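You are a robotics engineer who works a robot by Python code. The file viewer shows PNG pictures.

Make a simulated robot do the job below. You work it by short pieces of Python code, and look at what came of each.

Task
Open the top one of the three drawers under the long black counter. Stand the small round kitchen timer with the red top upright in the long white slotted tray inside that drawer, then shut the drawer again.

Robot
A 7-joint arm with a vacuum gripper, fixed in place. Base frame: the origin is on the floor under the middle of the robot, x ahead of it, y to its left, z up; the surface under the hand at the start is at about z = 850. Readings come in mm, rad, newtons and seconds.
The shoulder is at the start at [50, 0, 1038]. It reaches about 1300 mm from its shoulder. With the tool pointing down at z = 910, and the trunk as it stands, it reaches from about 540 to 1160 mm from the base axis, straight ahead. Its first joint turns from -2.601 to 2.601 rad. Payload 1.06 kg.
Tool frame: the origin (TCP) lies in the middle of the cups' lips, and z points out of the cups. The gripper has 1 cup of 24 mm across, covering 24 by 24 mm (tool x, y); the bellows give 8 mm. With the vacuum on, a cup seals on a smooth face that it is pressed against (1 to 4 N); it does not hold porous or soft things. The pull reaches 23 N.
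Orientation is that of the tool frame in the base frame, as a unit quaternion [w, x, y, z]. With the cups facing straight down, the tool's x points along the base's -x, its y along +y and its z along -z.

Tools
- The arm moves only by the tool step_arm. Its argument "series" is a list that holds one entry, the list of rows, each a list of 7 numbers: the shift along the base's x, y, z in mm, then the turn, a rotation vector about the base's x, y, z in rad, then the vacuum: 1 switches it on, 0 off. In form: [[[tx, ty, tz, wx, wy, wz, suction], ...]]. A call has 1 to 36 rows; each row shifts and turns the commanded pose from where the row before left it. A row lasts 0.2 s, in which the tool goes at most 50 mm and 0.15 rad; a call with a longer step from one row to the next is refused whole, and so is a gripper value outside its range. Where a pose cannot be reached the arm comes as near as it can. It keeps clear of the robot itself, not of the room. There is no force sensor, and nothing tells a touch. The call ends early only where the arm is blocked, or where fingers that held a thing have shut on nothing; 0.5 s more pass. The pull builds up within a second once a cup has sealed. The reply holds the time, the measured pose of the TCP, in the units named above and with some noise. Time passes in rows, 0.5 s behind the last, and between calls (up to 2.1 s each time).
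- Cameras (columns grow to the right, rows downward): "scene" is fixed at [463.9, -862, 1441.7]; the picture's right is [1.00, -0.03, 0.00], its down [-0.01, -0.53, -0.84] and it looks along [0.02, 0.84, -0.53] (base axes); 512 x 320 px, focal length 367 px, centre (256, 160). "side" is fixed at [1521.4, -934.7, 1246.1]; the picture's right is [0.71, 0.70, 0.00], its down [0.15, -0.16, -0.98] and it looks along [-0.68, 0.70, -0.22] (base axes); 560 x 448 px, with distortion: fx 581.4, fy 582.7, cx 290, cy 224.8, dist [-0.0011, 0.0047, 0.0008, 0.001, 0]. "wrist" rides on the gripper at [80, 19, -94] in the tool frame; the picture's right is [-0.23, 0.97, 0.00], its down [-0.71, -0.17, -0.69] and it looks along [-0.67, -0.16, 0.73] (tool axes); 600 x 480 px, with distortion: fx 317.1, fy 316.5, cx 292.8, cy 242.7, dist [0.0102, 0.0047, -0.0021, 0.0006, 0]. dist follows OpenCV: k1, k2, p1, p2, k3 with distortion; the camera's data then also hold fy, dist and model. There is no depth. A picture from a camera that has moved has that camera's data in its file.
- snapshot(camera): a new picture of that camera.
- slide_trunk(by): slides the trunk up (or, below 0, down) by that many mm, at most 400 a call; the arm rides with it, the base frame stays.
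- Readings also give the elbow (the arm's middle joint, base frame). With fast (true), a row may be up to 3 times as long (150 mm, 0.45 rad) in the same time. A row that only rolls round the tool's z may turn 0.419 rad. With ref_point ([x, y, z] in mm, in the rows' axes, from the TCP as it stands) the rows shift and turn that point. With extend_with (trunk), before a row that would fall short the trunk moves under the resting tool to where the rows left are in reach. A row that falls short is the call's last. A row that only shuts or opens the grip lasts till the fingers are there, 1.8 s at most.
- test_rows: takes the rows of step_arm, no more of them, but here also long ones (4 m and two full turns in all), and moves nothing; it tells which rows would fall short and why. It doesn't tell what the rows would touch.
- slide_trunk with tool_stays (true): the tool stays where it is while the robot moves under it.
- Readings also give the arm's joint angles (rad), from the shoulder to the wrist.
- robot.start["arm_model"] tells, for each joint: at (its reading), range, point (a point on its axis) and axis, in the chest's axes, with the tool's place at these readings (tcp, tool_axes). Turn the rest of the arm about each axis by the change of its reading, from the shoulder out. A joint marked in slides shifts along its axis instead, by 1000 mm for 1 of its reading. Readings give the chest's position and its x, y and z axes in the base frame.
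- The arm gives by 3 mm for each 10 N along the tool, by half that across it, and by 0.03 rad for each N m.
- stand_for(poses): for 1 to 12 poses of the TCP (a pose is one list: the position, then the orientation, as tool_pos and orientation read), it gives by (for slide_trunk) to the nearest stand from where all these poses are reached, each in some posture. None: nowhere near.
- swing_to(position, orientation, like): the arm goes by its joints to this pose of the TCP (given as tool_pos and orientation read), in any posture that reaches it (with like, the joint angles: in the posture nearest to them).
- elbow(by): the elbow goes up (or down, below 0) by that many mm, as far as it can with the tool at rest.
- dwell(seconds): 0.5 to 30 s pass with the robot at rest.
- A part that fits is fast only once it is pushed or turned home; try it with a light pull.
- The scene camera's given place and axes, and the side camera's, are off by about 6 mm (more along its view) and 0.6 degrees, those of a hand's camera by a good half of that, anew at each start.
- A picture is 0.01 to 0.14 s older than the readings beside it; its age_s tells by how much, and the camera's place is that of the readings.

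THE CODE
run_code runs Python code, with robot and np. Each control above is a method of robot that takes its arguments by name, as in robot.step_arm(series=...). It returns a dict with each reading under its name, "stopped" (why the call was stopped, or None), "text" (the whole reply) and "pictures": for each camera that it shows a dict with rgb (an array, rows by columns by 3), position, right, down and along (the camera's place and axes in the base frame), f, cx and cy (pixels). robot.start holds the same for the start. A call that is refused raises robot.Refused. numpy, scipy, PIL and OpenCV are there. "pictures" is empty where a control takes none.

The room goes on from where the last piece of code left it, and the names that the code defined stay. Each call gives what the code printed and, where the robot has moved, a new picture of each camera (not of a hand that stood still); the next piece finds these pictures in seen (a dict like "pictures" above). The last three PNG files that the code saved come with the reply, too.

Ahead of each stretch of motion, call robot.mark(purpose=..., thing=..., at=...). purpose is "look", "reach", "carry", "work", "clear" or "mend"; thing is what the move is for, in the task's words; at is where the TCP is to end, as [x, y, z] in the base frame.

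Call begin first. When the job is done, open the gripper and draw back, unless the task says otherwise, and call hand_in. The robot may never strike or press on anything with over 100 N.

Request:
begin()

```text
The code runs in /workdir/runs/start0.
t: 0.0
tool_pos: [658.5, 161.6, 1081.9]
orientation: [0.0, 0.0, 1.0, 0.0]
joint angles: [-0.258, 1.932, 0.101, 0.093, 0.0, -1.932, 0.258]
elbow: [569.2, 137.3, 1241.4]
trunk travel left (down, up): [-533.0, 177.0]
chest position: [0.4, 0.5, 1036.6]
chest axes: [[1.0, 0.0004, 0.0], [-0.0004, 1.0, -0.0001], [0.0, 0.0001, 1.0]]
at 0 s; pictures: scene, wrist, side
```

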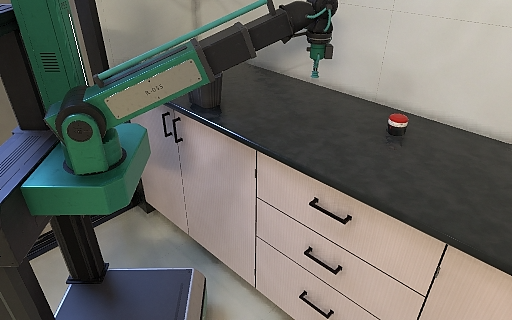

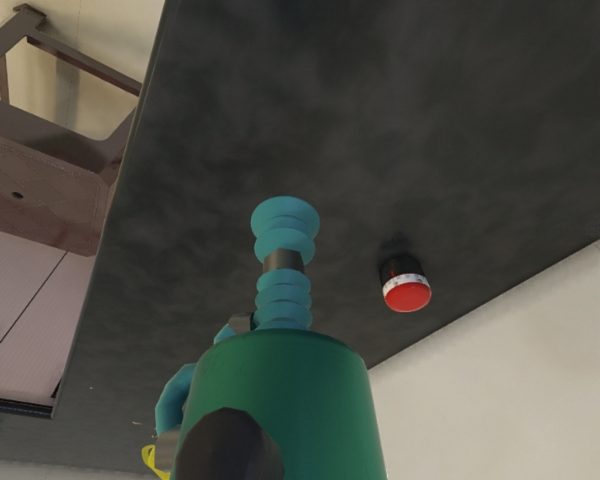

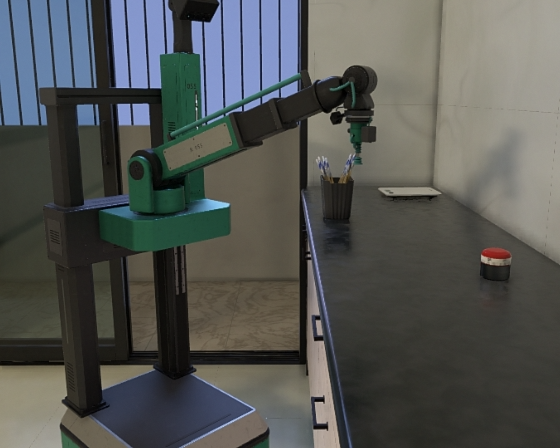

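```python
import pprint
s=robot.start
for k,v in s.items():
    if k!='pictures': 
        print(k); pprint.pprint(v)
for k,p in s['pictures'].items():
    print(k,{a:b for a,b in p.items() if a!='rgb'})
from PIL import Image
def save(p,name,box=None,sc=3):
    im=Image.fromarray(np.asarray(p['rgb']).astype(np.uint8))
    if box: im=im.crop(box)
    im=im.resize((int(im.width*sc),int(im.height*sc)),Image.LANCZOS); im.save(name)
for k,p in s['pictures'].items(): save(p,k+'.png',sc=2.5)
print([a for a in dir(robot) if a[0]!='_'])
```

```text
stopped
None
text
('t: 0.0\n'
 'tool_pos: [658.5, 161.6, 1081.9]\n'
 'orientation: [0.0, 0.0, 1.0, 0.0]\n'
 'joint angles: [-0.258, 1.932, 0.101, 0.093, 0.0, -1.932, 0.258]\n'
 'elbow: [569.2, 137.3, 1241.4]\n'
 'trunk travel left (down, up): [-533.0, 177.0]\n'
 'chest position: [0.4, 0.5, 1036.6]\n'
 'chest axes: [[1.0, 0.0004, 0.0], [-0.0004, 1.0, -0.0001], [0.0, 0.0001, '
 '1.0]]')
t
0.0
tool_pos
[658.5, 161.6, 1081.9]
orientation
[0.0, 0.0, 1.0, 0.0]
joint angles
[-0.258, 1.932, 0.101, 0.093, 0.0, -1.932, 0.258]
elbow
[569.2, 137.3, 1241.4]
trunk travel left (down, up)
[-533.0, 177.0]
chest position
[0.4, 0.5, 1036.6]
chest axes
[[1.0, 0.0004, 0.0], [-0.0004, 1.0, -0.0001], [0.0, 0.0001, 1.0]]
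arm_model
{'at': [-0.25831, 1.93156, 0.10123, 0.0918, 0.0, -1.93156, 0.25796],
 'axis': [[0.0, 0.0001, -1.0],
          [0.2555, -0.9668, -0.0001],
          [0.9046, 0.239, 0.353],
          [0.9046, 0.239, 0.353],
          [0.9046, 0.239, 0.353],
          [0.2555, -0.9668, -0.0001],
          [0.0, 0.0001, -1.0]],
 'point': [[50.0, -0.1, -129.9],
           [50.0, -0.1, 0.1],
           [467.2, 110.1, 162.9],
           [568.4, 136.9, 202.3],
           [568.4, 136.9, 202.3],
           [658.9, 160.8, 237.6],
           [658.9, 160.8, 172.6]],
 'range': [[-2.56563, 2.56563],
           [0.66323, 2.40855],
           [0.0, 0.31416],
           [0.0, 0.31416],
           [-2.86234, 2.86234],
           [-2.00713, 2.00713],
           [-3.00197, 3.00197]],
 'slides': [False, False, True, True, False, False, False],
 'tcp': [658.9, 160.8, 44.6],
 'tool_axes': [[-1.0, -0.0004, 0.0],
               [-0.0004, 1.0, 0.0001],
               [0.0, 0.0001, -1.0]]}
scene {'position': array([ 463.9, -862. , 1441.7]), 'right': array([ 0.9996, -0.0266,  0.    ]), 'down': array([-0.0142, -0.5346, -0.845 ]), 'along': array([ 0.0225,  0.8447, -0.5347]), 'f': 366.6, 'cx': 256.0, 'cy': 160.0, 'age_s': 0.094}
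wrist {'position': array([ 579. ,  181.2, 1176.8]), 'right': array([ 0.2335,  0.9723, -0.0019]), 'down': array([ 0.7086, -0.1688,  0.685 ]), 'along': array([ 0.6658, -0.1612, -0.7285]), 'f': 317.1, 'cx': 292.8, 'cy': 242.7, 'fy': 316.5, 'dist': array([ 0.0102,  0.0047, -0.0021,  0.0006,  0.    ]), 'model': 'radial', 'age_s': 0.038}
side {'position': array([1521.4, -934.7, 1246.1]), 'right': array([0.713 , 0.7012, 0.    ]), 'down': array([ 0.154 , -0.1566, -0.9756]), 'along': array([-0.684 ,  0.6956, -0.2197]), 'f': 581.4, 'cx': 290.0, 'cy': 224.8, 'fy': 582.7, 'dist': array([-0.0011,  0.0047,  0.0008,  0.001 ,  0.    ]), 'model': 'radial', 'age_s': 0.041}
['Refused', 'start']
at 0 s; pictures: scene.png, wrist.png, side.png
```

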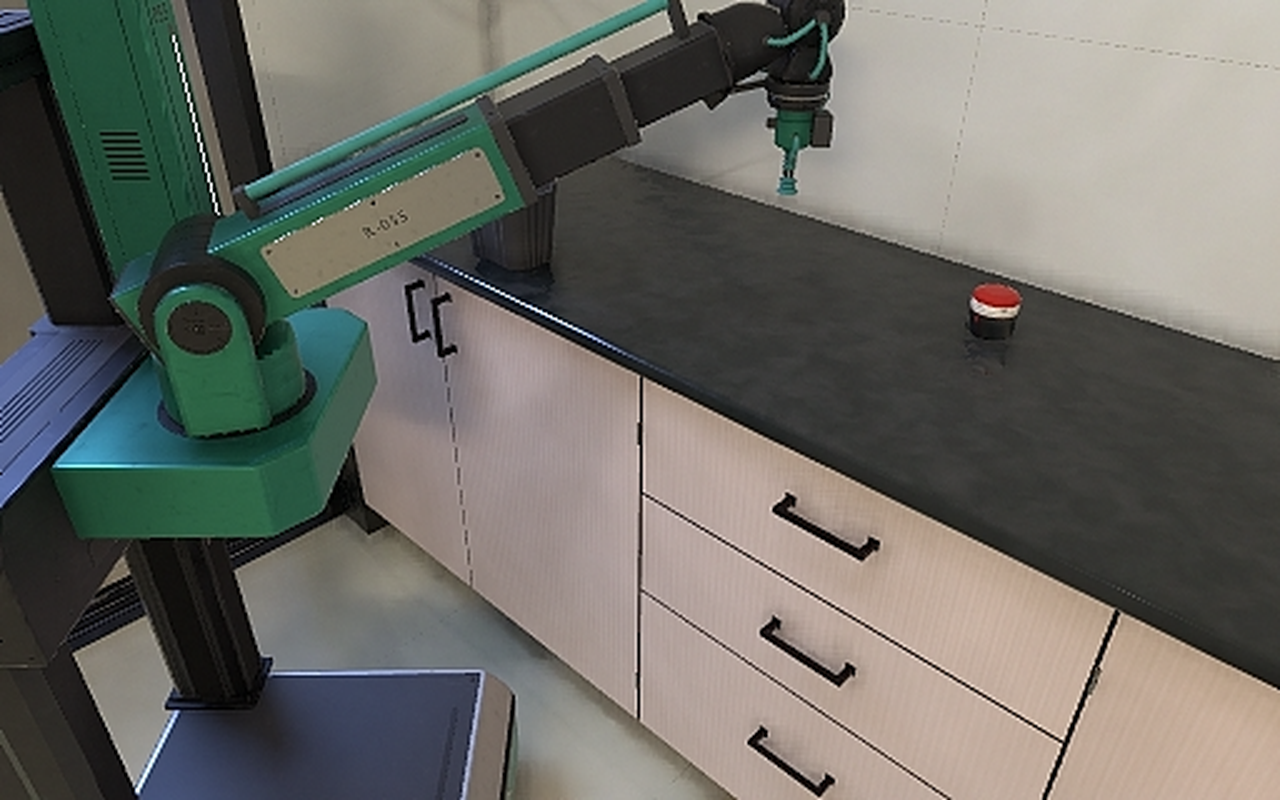

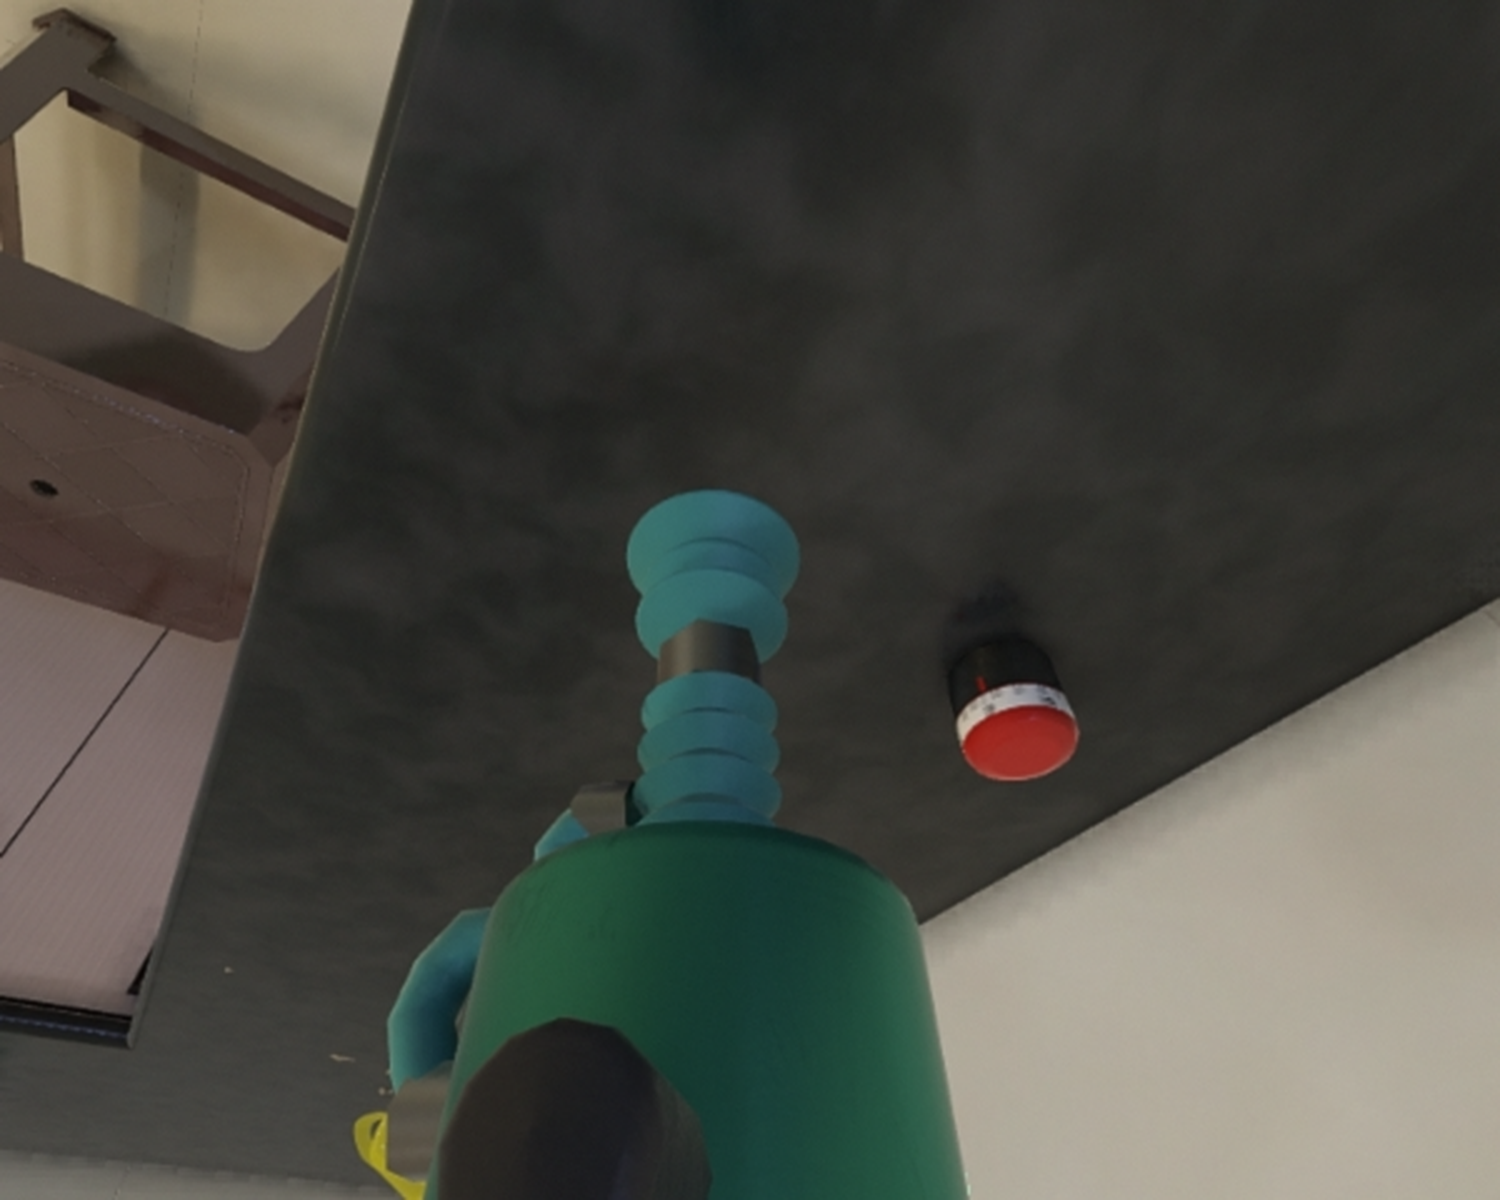

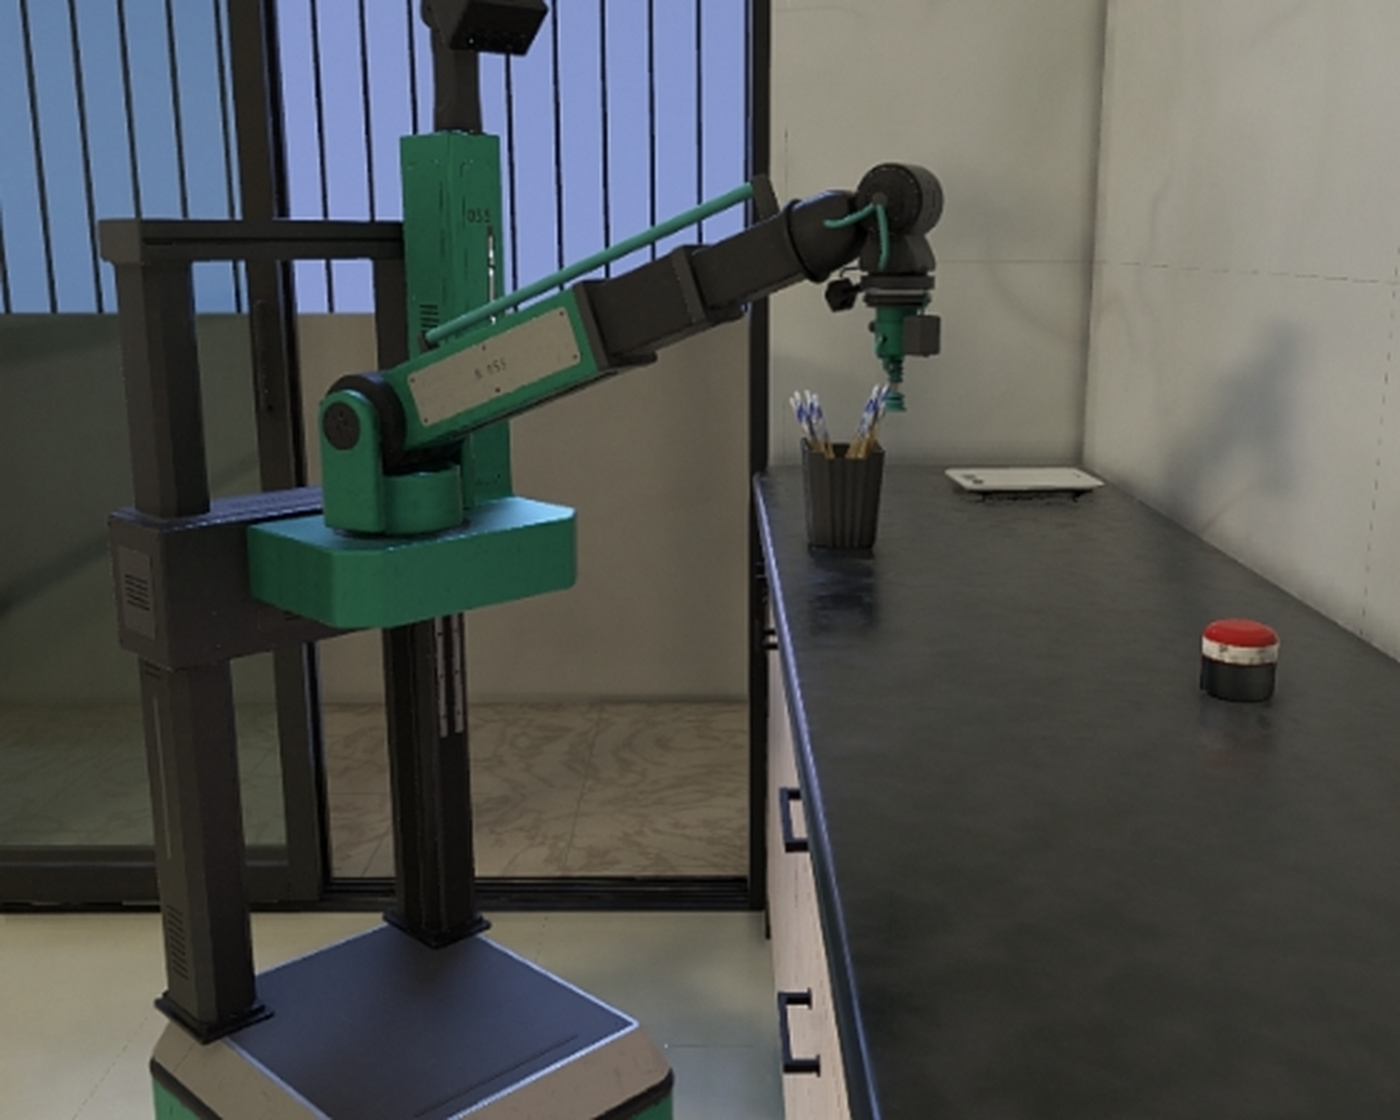

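```python
import cv2
from PIL import ImageDraw
from scipy.spatial.transform import Rotation as Rot
def KD(p):
    K=np.array([[p['f'],0,p['cx']],[0,p.get('fy',p['f']),p['cy']],[0,0,1.]])
    return K,np.array(p.get('dist',np.zeros(5)),float)
def RC(p): 
    M=np.array([p['right'],p['down'],p['along']],float)
    u,_,vt=np.linalg.svd(M); return u@vt
def ray(p,uv):
    K,D=KD(p)
    n=cv2.undistortPoints(np.array([[uv]],float),K,D)[0,0]
    d=RC(p).T@np.array([n[0],n[1],1.]); return np.array(p['position'],float),d/np.linalg.norm(d)
def proj(p,X):
    K,D=KD(p); X=np.atleast_2d(np.array(X,float))
    c=(X-np.array(p['position']))@RC(p).T
    return cv2.projectPoints(c,np.zeros(3),np.zeros(3),K,D)[0][:,0].squeeze()
def onz(p,uv,z):
    o,d=ray(p,uv); return o+d*(z-o[2])/d[2]
def onplane(p,uv,P0,n):
    o,d=ray(p,uv); return o+d*np.dot(np.array(P0)-o,n)/np.dot(d,n)
def tri(obs):
    A=np.zeros((3,3));b=np.zeros(3);rs=[ray(p,uv) for p,uv in obs]
    for o,d in rs:
        M=np.eye(3)-np.outer(d,d);A+=M;b+=M@o
    X=np.linalg.solve(A,b)
    return X,[float(np.linalg.norm(np.cross(X-o,d))) for o,d in rs]
def zoom(p,box,name,sc=8,step=10,pts=None,gain=1.0,gamma=1.0):
    a=np.asarray(p['rgb']).astype(float)/255
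    a=np.clip(a*gain,0,1)**gamma*255
    im=Image.fromarray(a.astype(np.uint8)).crop(box)
    im=im.resize((int(im.width*sc),int(im.height*sc)),Image.BICUBIC)
    d=ImageDraw.Draw(im)
    for u in range((box[0]//step+1)*step,box[2],step):
        x=(u+0.5-box[0])*sc; d.line([x,0,x,8],fill=(255,255,0)); d.text((x+2,8),str(u),fill=(255,255,0))
    for v in range((box[1]//step+1)*step,box[3],step):
        y=(v+0.5-box[1])*sc; d.line([0,y,8,y],fill=(255,255,0)); d.text((10,y-4),str(v),fill=(255,255,0))
    if pts is not None:
        for u,v in np.atleast_2d(pts):
            x=(u+0.5-box[0])*sc;y=(v+0.5-box[1])*sc
            d.ellipse([x-2,y-2,x+2,y+2],fill=(0,255,0))
    im.save(name)
np.set_printoptions(precision=3,suppress=True)
P0=s['pictures']
zoom(P0['scene'],(240,130,470,320),'a.png',sc=6)
zoom(P0['side'],(280,170,380,448),'b.png',sc=5,gamma=0.7)
zoom(P0['scene'],(370,100,430,150),'c.png',sc=16,gamma=0.7)
print(proj(P0['scene'],s['tool_pos']),proj(P0['side'],s['tool_pos']),proj(P0['wrist'],s['tool_pos']))
```

```text
[313.781  75.067] [354.242 164.218] [291.988 229.141]
at 0 s; pictures: a.png, b.png, c.png
```

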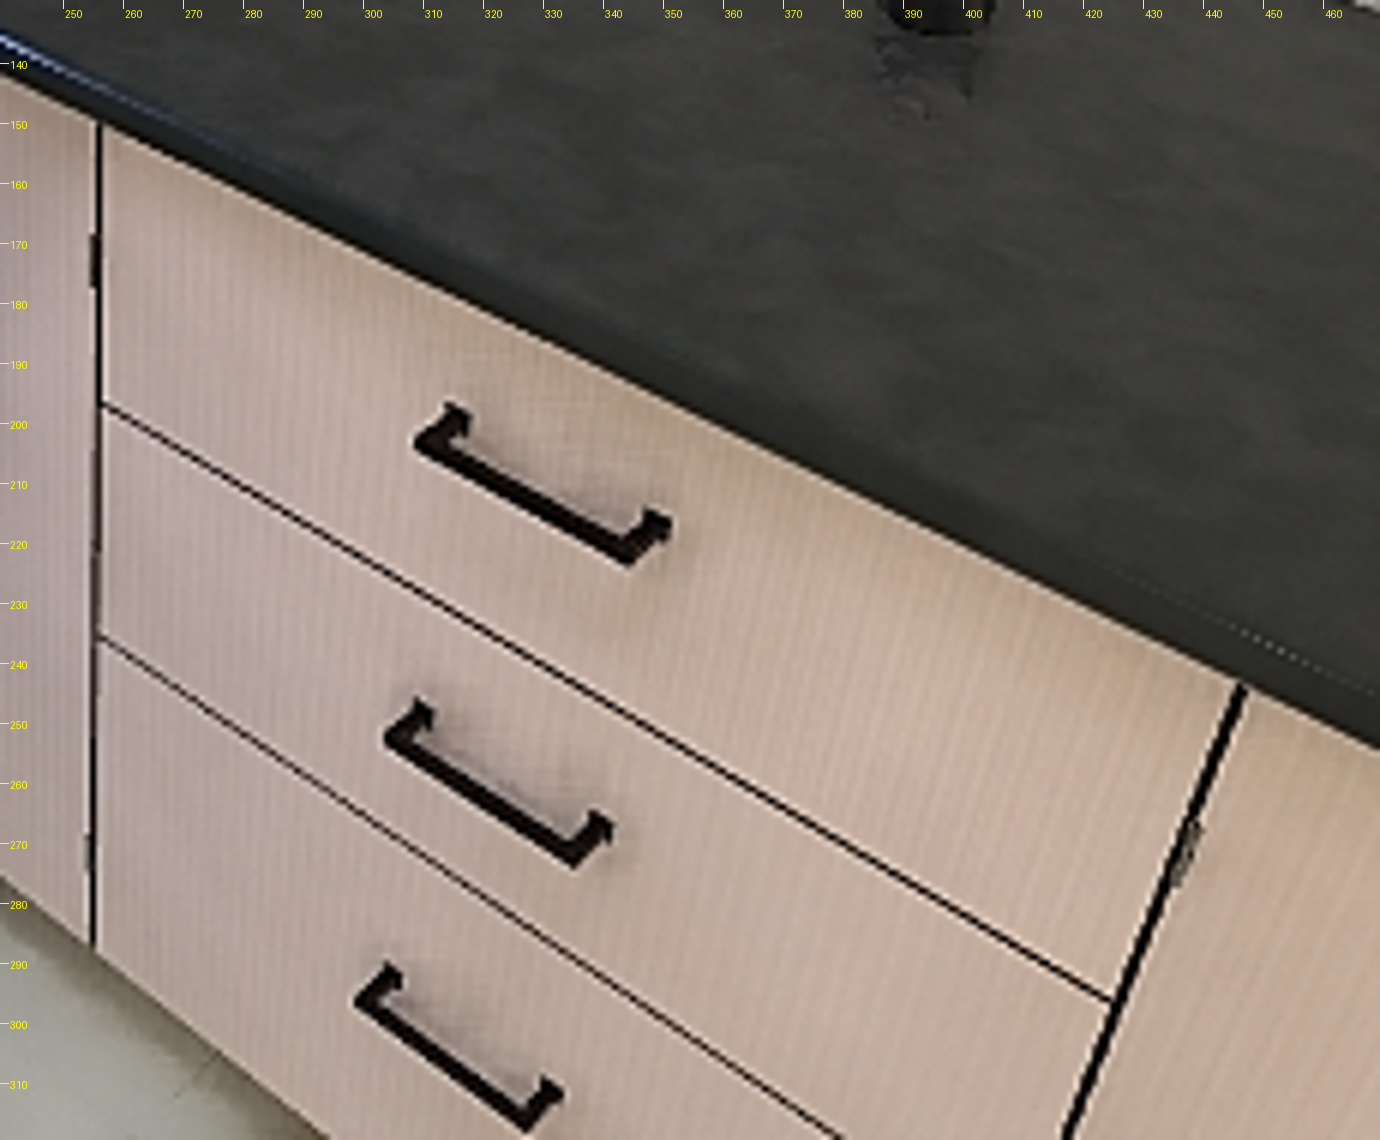

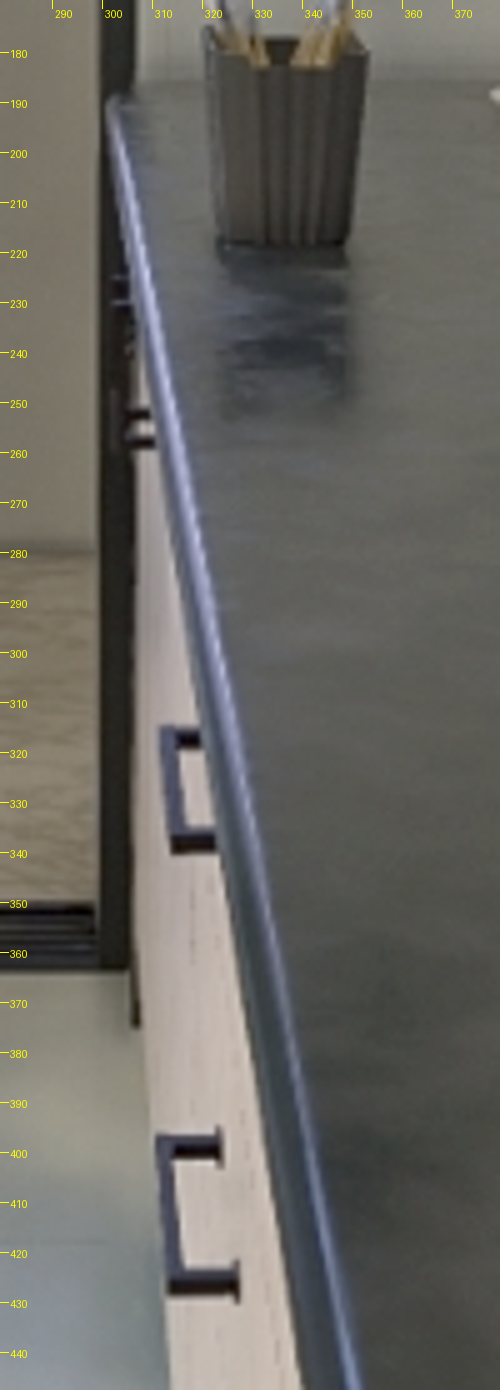

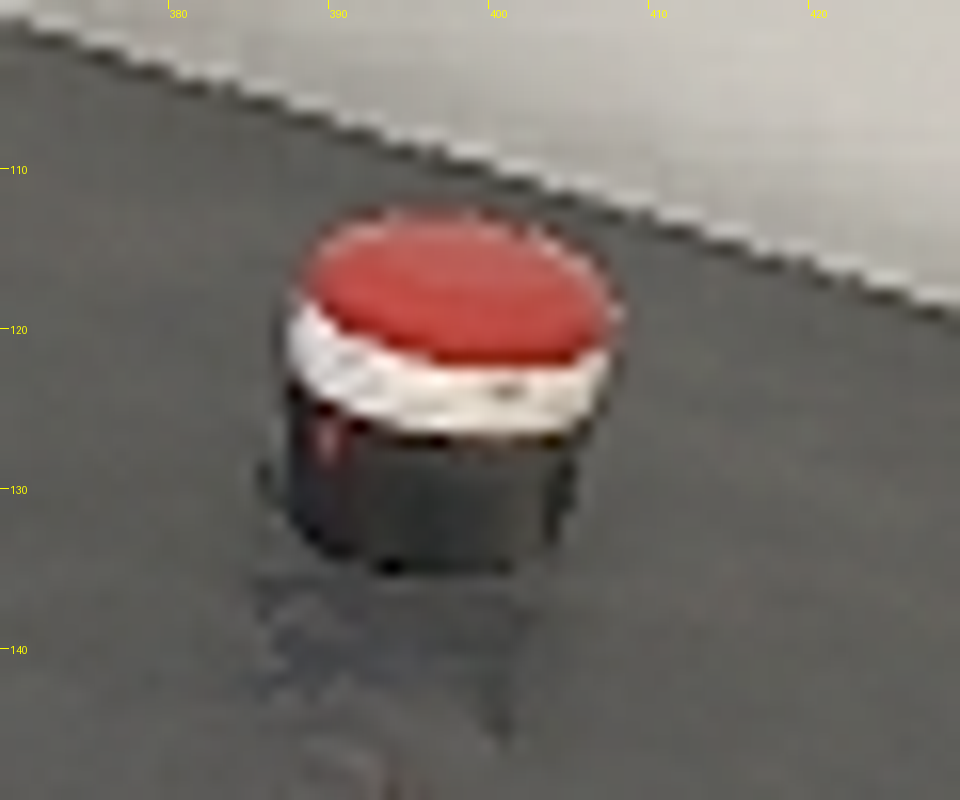

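```python
def avg(cam,n=8):
    ps=[robot.snapshot(camera=cam)['pictures'][cam] for _ in range(n)]
    p=dict(ps[-1]); p['rgb']=np.mean([np.asarray(q['rgb'],float) for q in ps],0)
    for k in ('position','right','down','along'): p[k]=np.mean([q[k] for q in ps],0)
    return p
def multi(specs,name):
    ims=[]
    for sp in specs:
        zoom(name='_t.jpg',**sp); ims.append(Image.open('_t.jpg').copy())
    W=sum(i.width for i in ims);H=max(i.height for i in ims)
    o=Image.new('RGB',(W,H));x=0
    for i in ims:o.paste(i,(x,0));x+=i.width
    o.save(name)
T=np.array(s['tool_pos'])
ring=lambda C,r,n=16:np.array([C+r*np.array([np.cos(a),np.sin(a),0]) for a in np.linspace(0,2*np.pi,n,endpoint=False)])
multi([dict(p=P0['scene'],box=(295,25,340,85),sc=14,pts=proj(P0['scene'],ring(T,12))),dict(p=P0['side'],box=(325,105,385,175),sc=12,pts=proj(P0['side'],ring(T,12)),gamma=.7)],'a.png')
multi([dict(p=P0['side'],box=(470,240,520,290),sc=14,gamma=.7),dict(p=P0['wrist'],box=(365,235,445,320),sc=9,gamma=.7)],'b.png')
zoom(P0['wrist'],(220,170,360,350),'c.png',sc=6,pts=proj(P0['wrist'],ring(T,12)))
```

```text
at 0 s; pictures: a.png, b.png, c.png
```

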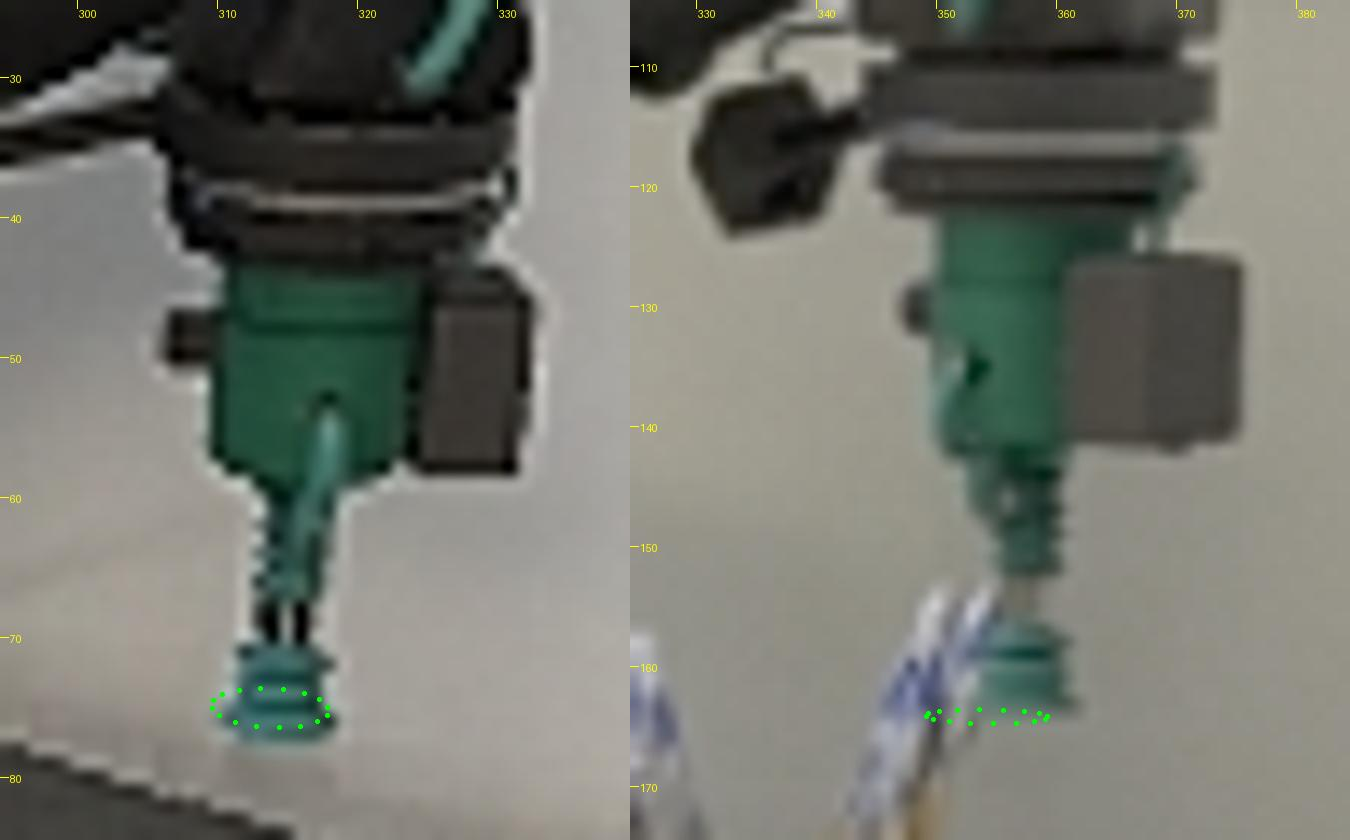

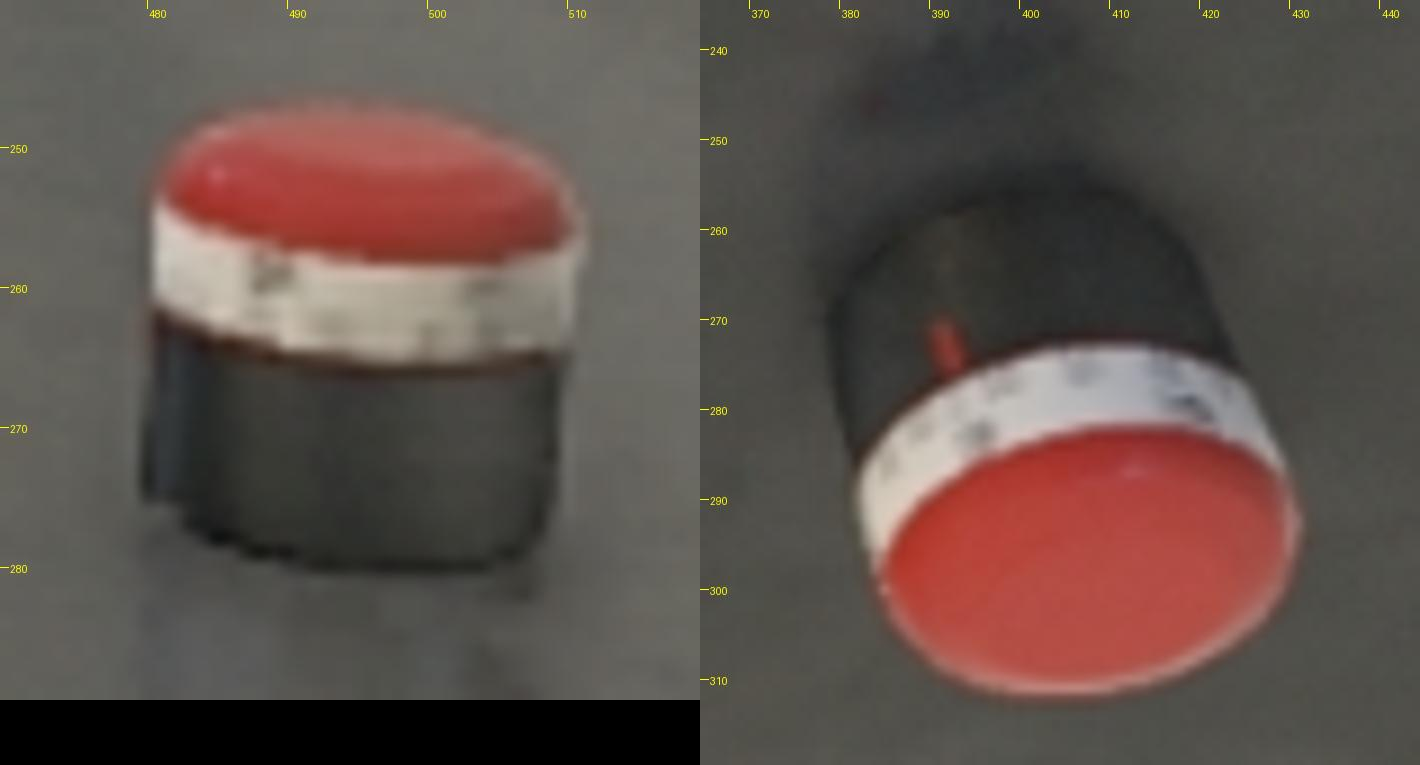

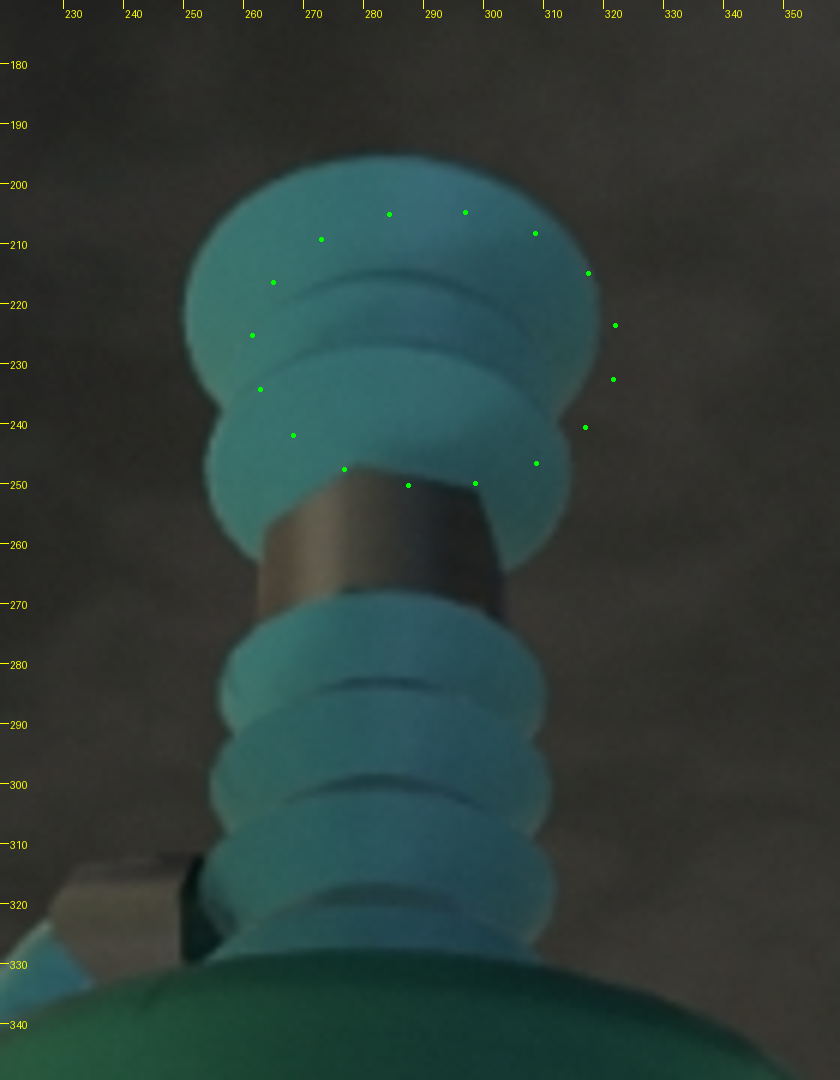

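```python
Sc,Si,W0=P0['scene'],P0['side'],P0['wrist']
print('timer band top ctr',tri([(Sc,(398,118)),(Si,(495.7,254)),(W0,(407.5,296))]))
print(tri([(Sc,(398,118)),(Si,(495.7,254))]))
print('h1 far',tri([(Sc,(310.8,202.8)),(Si,(313.2,317))]))
print('h1 near',tri([(Sc,(344,221.3)),(Si,(315.3,338))]))
print('h2 far',tri([(Sc,(305.7,252)),(Si,(312.3,399))]))
print('h2 near',tri([(Sc,(335,271.7)),(Si,(314.7,426))]))
for uv in [(256,150),(446,243.5),(511,274)]: print(onz(Sc,uv,820))
for uv in [(165,0),(130,130),(93,270),(53,417)]: print('w',onz(W0,uv,845))
for uv in [(302,190),(320,290),(350,445)]: print('s',onz(Si,uv,848))
for uv in [(599,239),(369,369)]: print('wback',onz(W0,uv,850))
for uv in [(370,100.5),(430,119),(250,64)]: print('scback',onz(Sc,uv,850))
```

```text
timer band top ctr (array([977.866, 256.394, 898.409]), [3.3235060556214853, 6.194940678326684, 2.935390461181534])
(array([978.579, 258.296, 899.041]), [4.712961284470896, 4.712961284470996])
h1 far (array([656.833,  18.629, 730.854]), [4.597001939120654, 4.5970019391206])
h1 near (array([740.036, -66.481, 730.045]), [4.873216539439473, 4.873216539439307])
h2 far (array([656.279,  17.809, 519.431]), [4.996917474556168, 4.996917474556114])
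h2 near (array([738.587, -65.751, 518.139]), [6.237922389307834, 6.237922389307876])
[491.695 182.012 820.   ]
[ 923.283 -255.725  820.   ]
[1020.037 -347.514  820.   ]
w [588.915  69.021 845.   ]
w [680.346 -23.546 845.   ]
w [ 867.484 -209.548  845.   ]
w [1407.32  -745.304  845.   ]
s [-152.231  839.803  848.   ]
s [758.54  -69.895 848.   ]
s [1147.312 -454.853  848.   ]
wback [969.758 520.725 850.   ]
wback [1299.702  184.539  850.   ]
scback [963.412 511.89  850.   ]
scback [1133.964  336.712  850.   ]
scback [482.493 997.501 850.   ]
at 0 s; pictures: none, as the robot has not moved
```

```python
from scipy.ndimage import map_coordinates, gaussian_filter1d
A0={c:avg(c,8) for c in ('scene','side','wrist')}
r=robot.snapshot(camera='wrist'); print(r.keys()); print(r['text'])
print(A0['wrist']['position'],A0['wrist']['along'])
def trace(p,a,b,kind,n=20,w=4,ch=None,sign=0):
    g=np.asarray(p['rgb'],float); g=g.mean(2) if ch is None else g@np.array(ch,float)
    a=np.array(a,float);b=np.array(b,float);d=(b-a)/np.linalg.norm(b-a);nn=np.array([-d[1],d[0]])
    ts=np.arange(-w,w+.01,.1);out=[]
    for f in np.linspace(0,1,n):
        c=a+(b-a)*f
        pr=np.mean([map_coordinates(g,[(c[1]+k*d[1]+ts*nn[1]),(c[0]+k*d[0]+ts*nn[0])],order=1,mode='nearest') for k in np.arange(-2,2.1,.5)],0)
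        if kind=='dark': q=-gaussian_filter1d(pr,6)
        else:
            q=gaussian_filter1d(pr,7,order=1); q=np.abs(q) if sign==0 else q*sign
        out.append(c+ts[np.argmax(q)]*nn)
    out=np.array(out); m=out.mean(0); _,_,vt=np.linalg.svd(out-m); res=(out-m)@vt[1]
    print(kind,'rms',res.std().round(2),out[0],out[-1])
    return out
Sc,Si,W0=A0['scene'],A0['side'],A0['wrist']
E={}
E['sc_L']=trace(Sc,(256,153),(255,283),'dark',w=3)
E['sc_R']=trace(Sc,(445.5,247),(418.5,316),'dark',w=3)
E['sc_g1']=trace(Sc,(262,200),(420,294),'dark',w=3)
E['sc_g2']=trace(Sc,(262,239.5),(374,315.5),'dark',w=3)
E['sc_low']=trace(Sc,(200,122),(505,272),'edge',w=3)
E['sc_back']=trace(Sc,(255,65.5),(505,141.5),'edge',w=3)
E['si_low']=trace(Si,(312.5,265),(339.5,443),'edge',w=3)
E['si_back']=trace(Si,(450,198),(555,263),'edge',w=4)
E['w_front']=trace(W0,(163,5),(55,400),'edge',w=5)
E['w_back']=trace(W0,(595,241),(374,366),'edge',w=4)
zoom(W0,(0,0,600,480),'a.png',sc=2.4,step=50,pts=np.vstack([E['w_front'],E['w_back']]),gamma=.7)
zoom(Si,(280,0,560,448),'b.png',sc=3,step=20,pts=np.vstack([E['si_low'],E['si_back']]),gamma=.7)
multi([dict(p=Si,box=(302,305,336,350),sc=16,step=5),dict(p=Si,box=(302,390,336,435),sc=16,step=5)],'c.png')
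```

```text
dict_keys(['stopped', 'text', 'taken', 'pictures'])
taken
[ 579.   181.2 1176.8] [ 0.666 -0.161 -0.729]
dark rms 0.14 [256.1   153.001] [255. 283.]
dark rms 0.04 [445.407 246.964] [418.5 316. ]
dark rms 0.03 [262. 200.] [420.051 293.914]
dark rms 0.04 [262.  239.5] [373.944 315.583]
edge rms 0.06 [199.868 122.269] [504.868 272.269]
edge rms 0.03 [255.029  65.404] [504.825 142.074]
edge rms 0.56 [314.576 264.685] [339.105 443.06 ]
edge rms 0.08 [451.053 196.299] [555.632 261.98 ]
edge rms 1.17 [163.193   5.053] [ 57.219 400.607]
edge rms 0.12 [595. 241.] [374.049 366.087]
at 0 s; pictures: a.png, b.png, c.png
```

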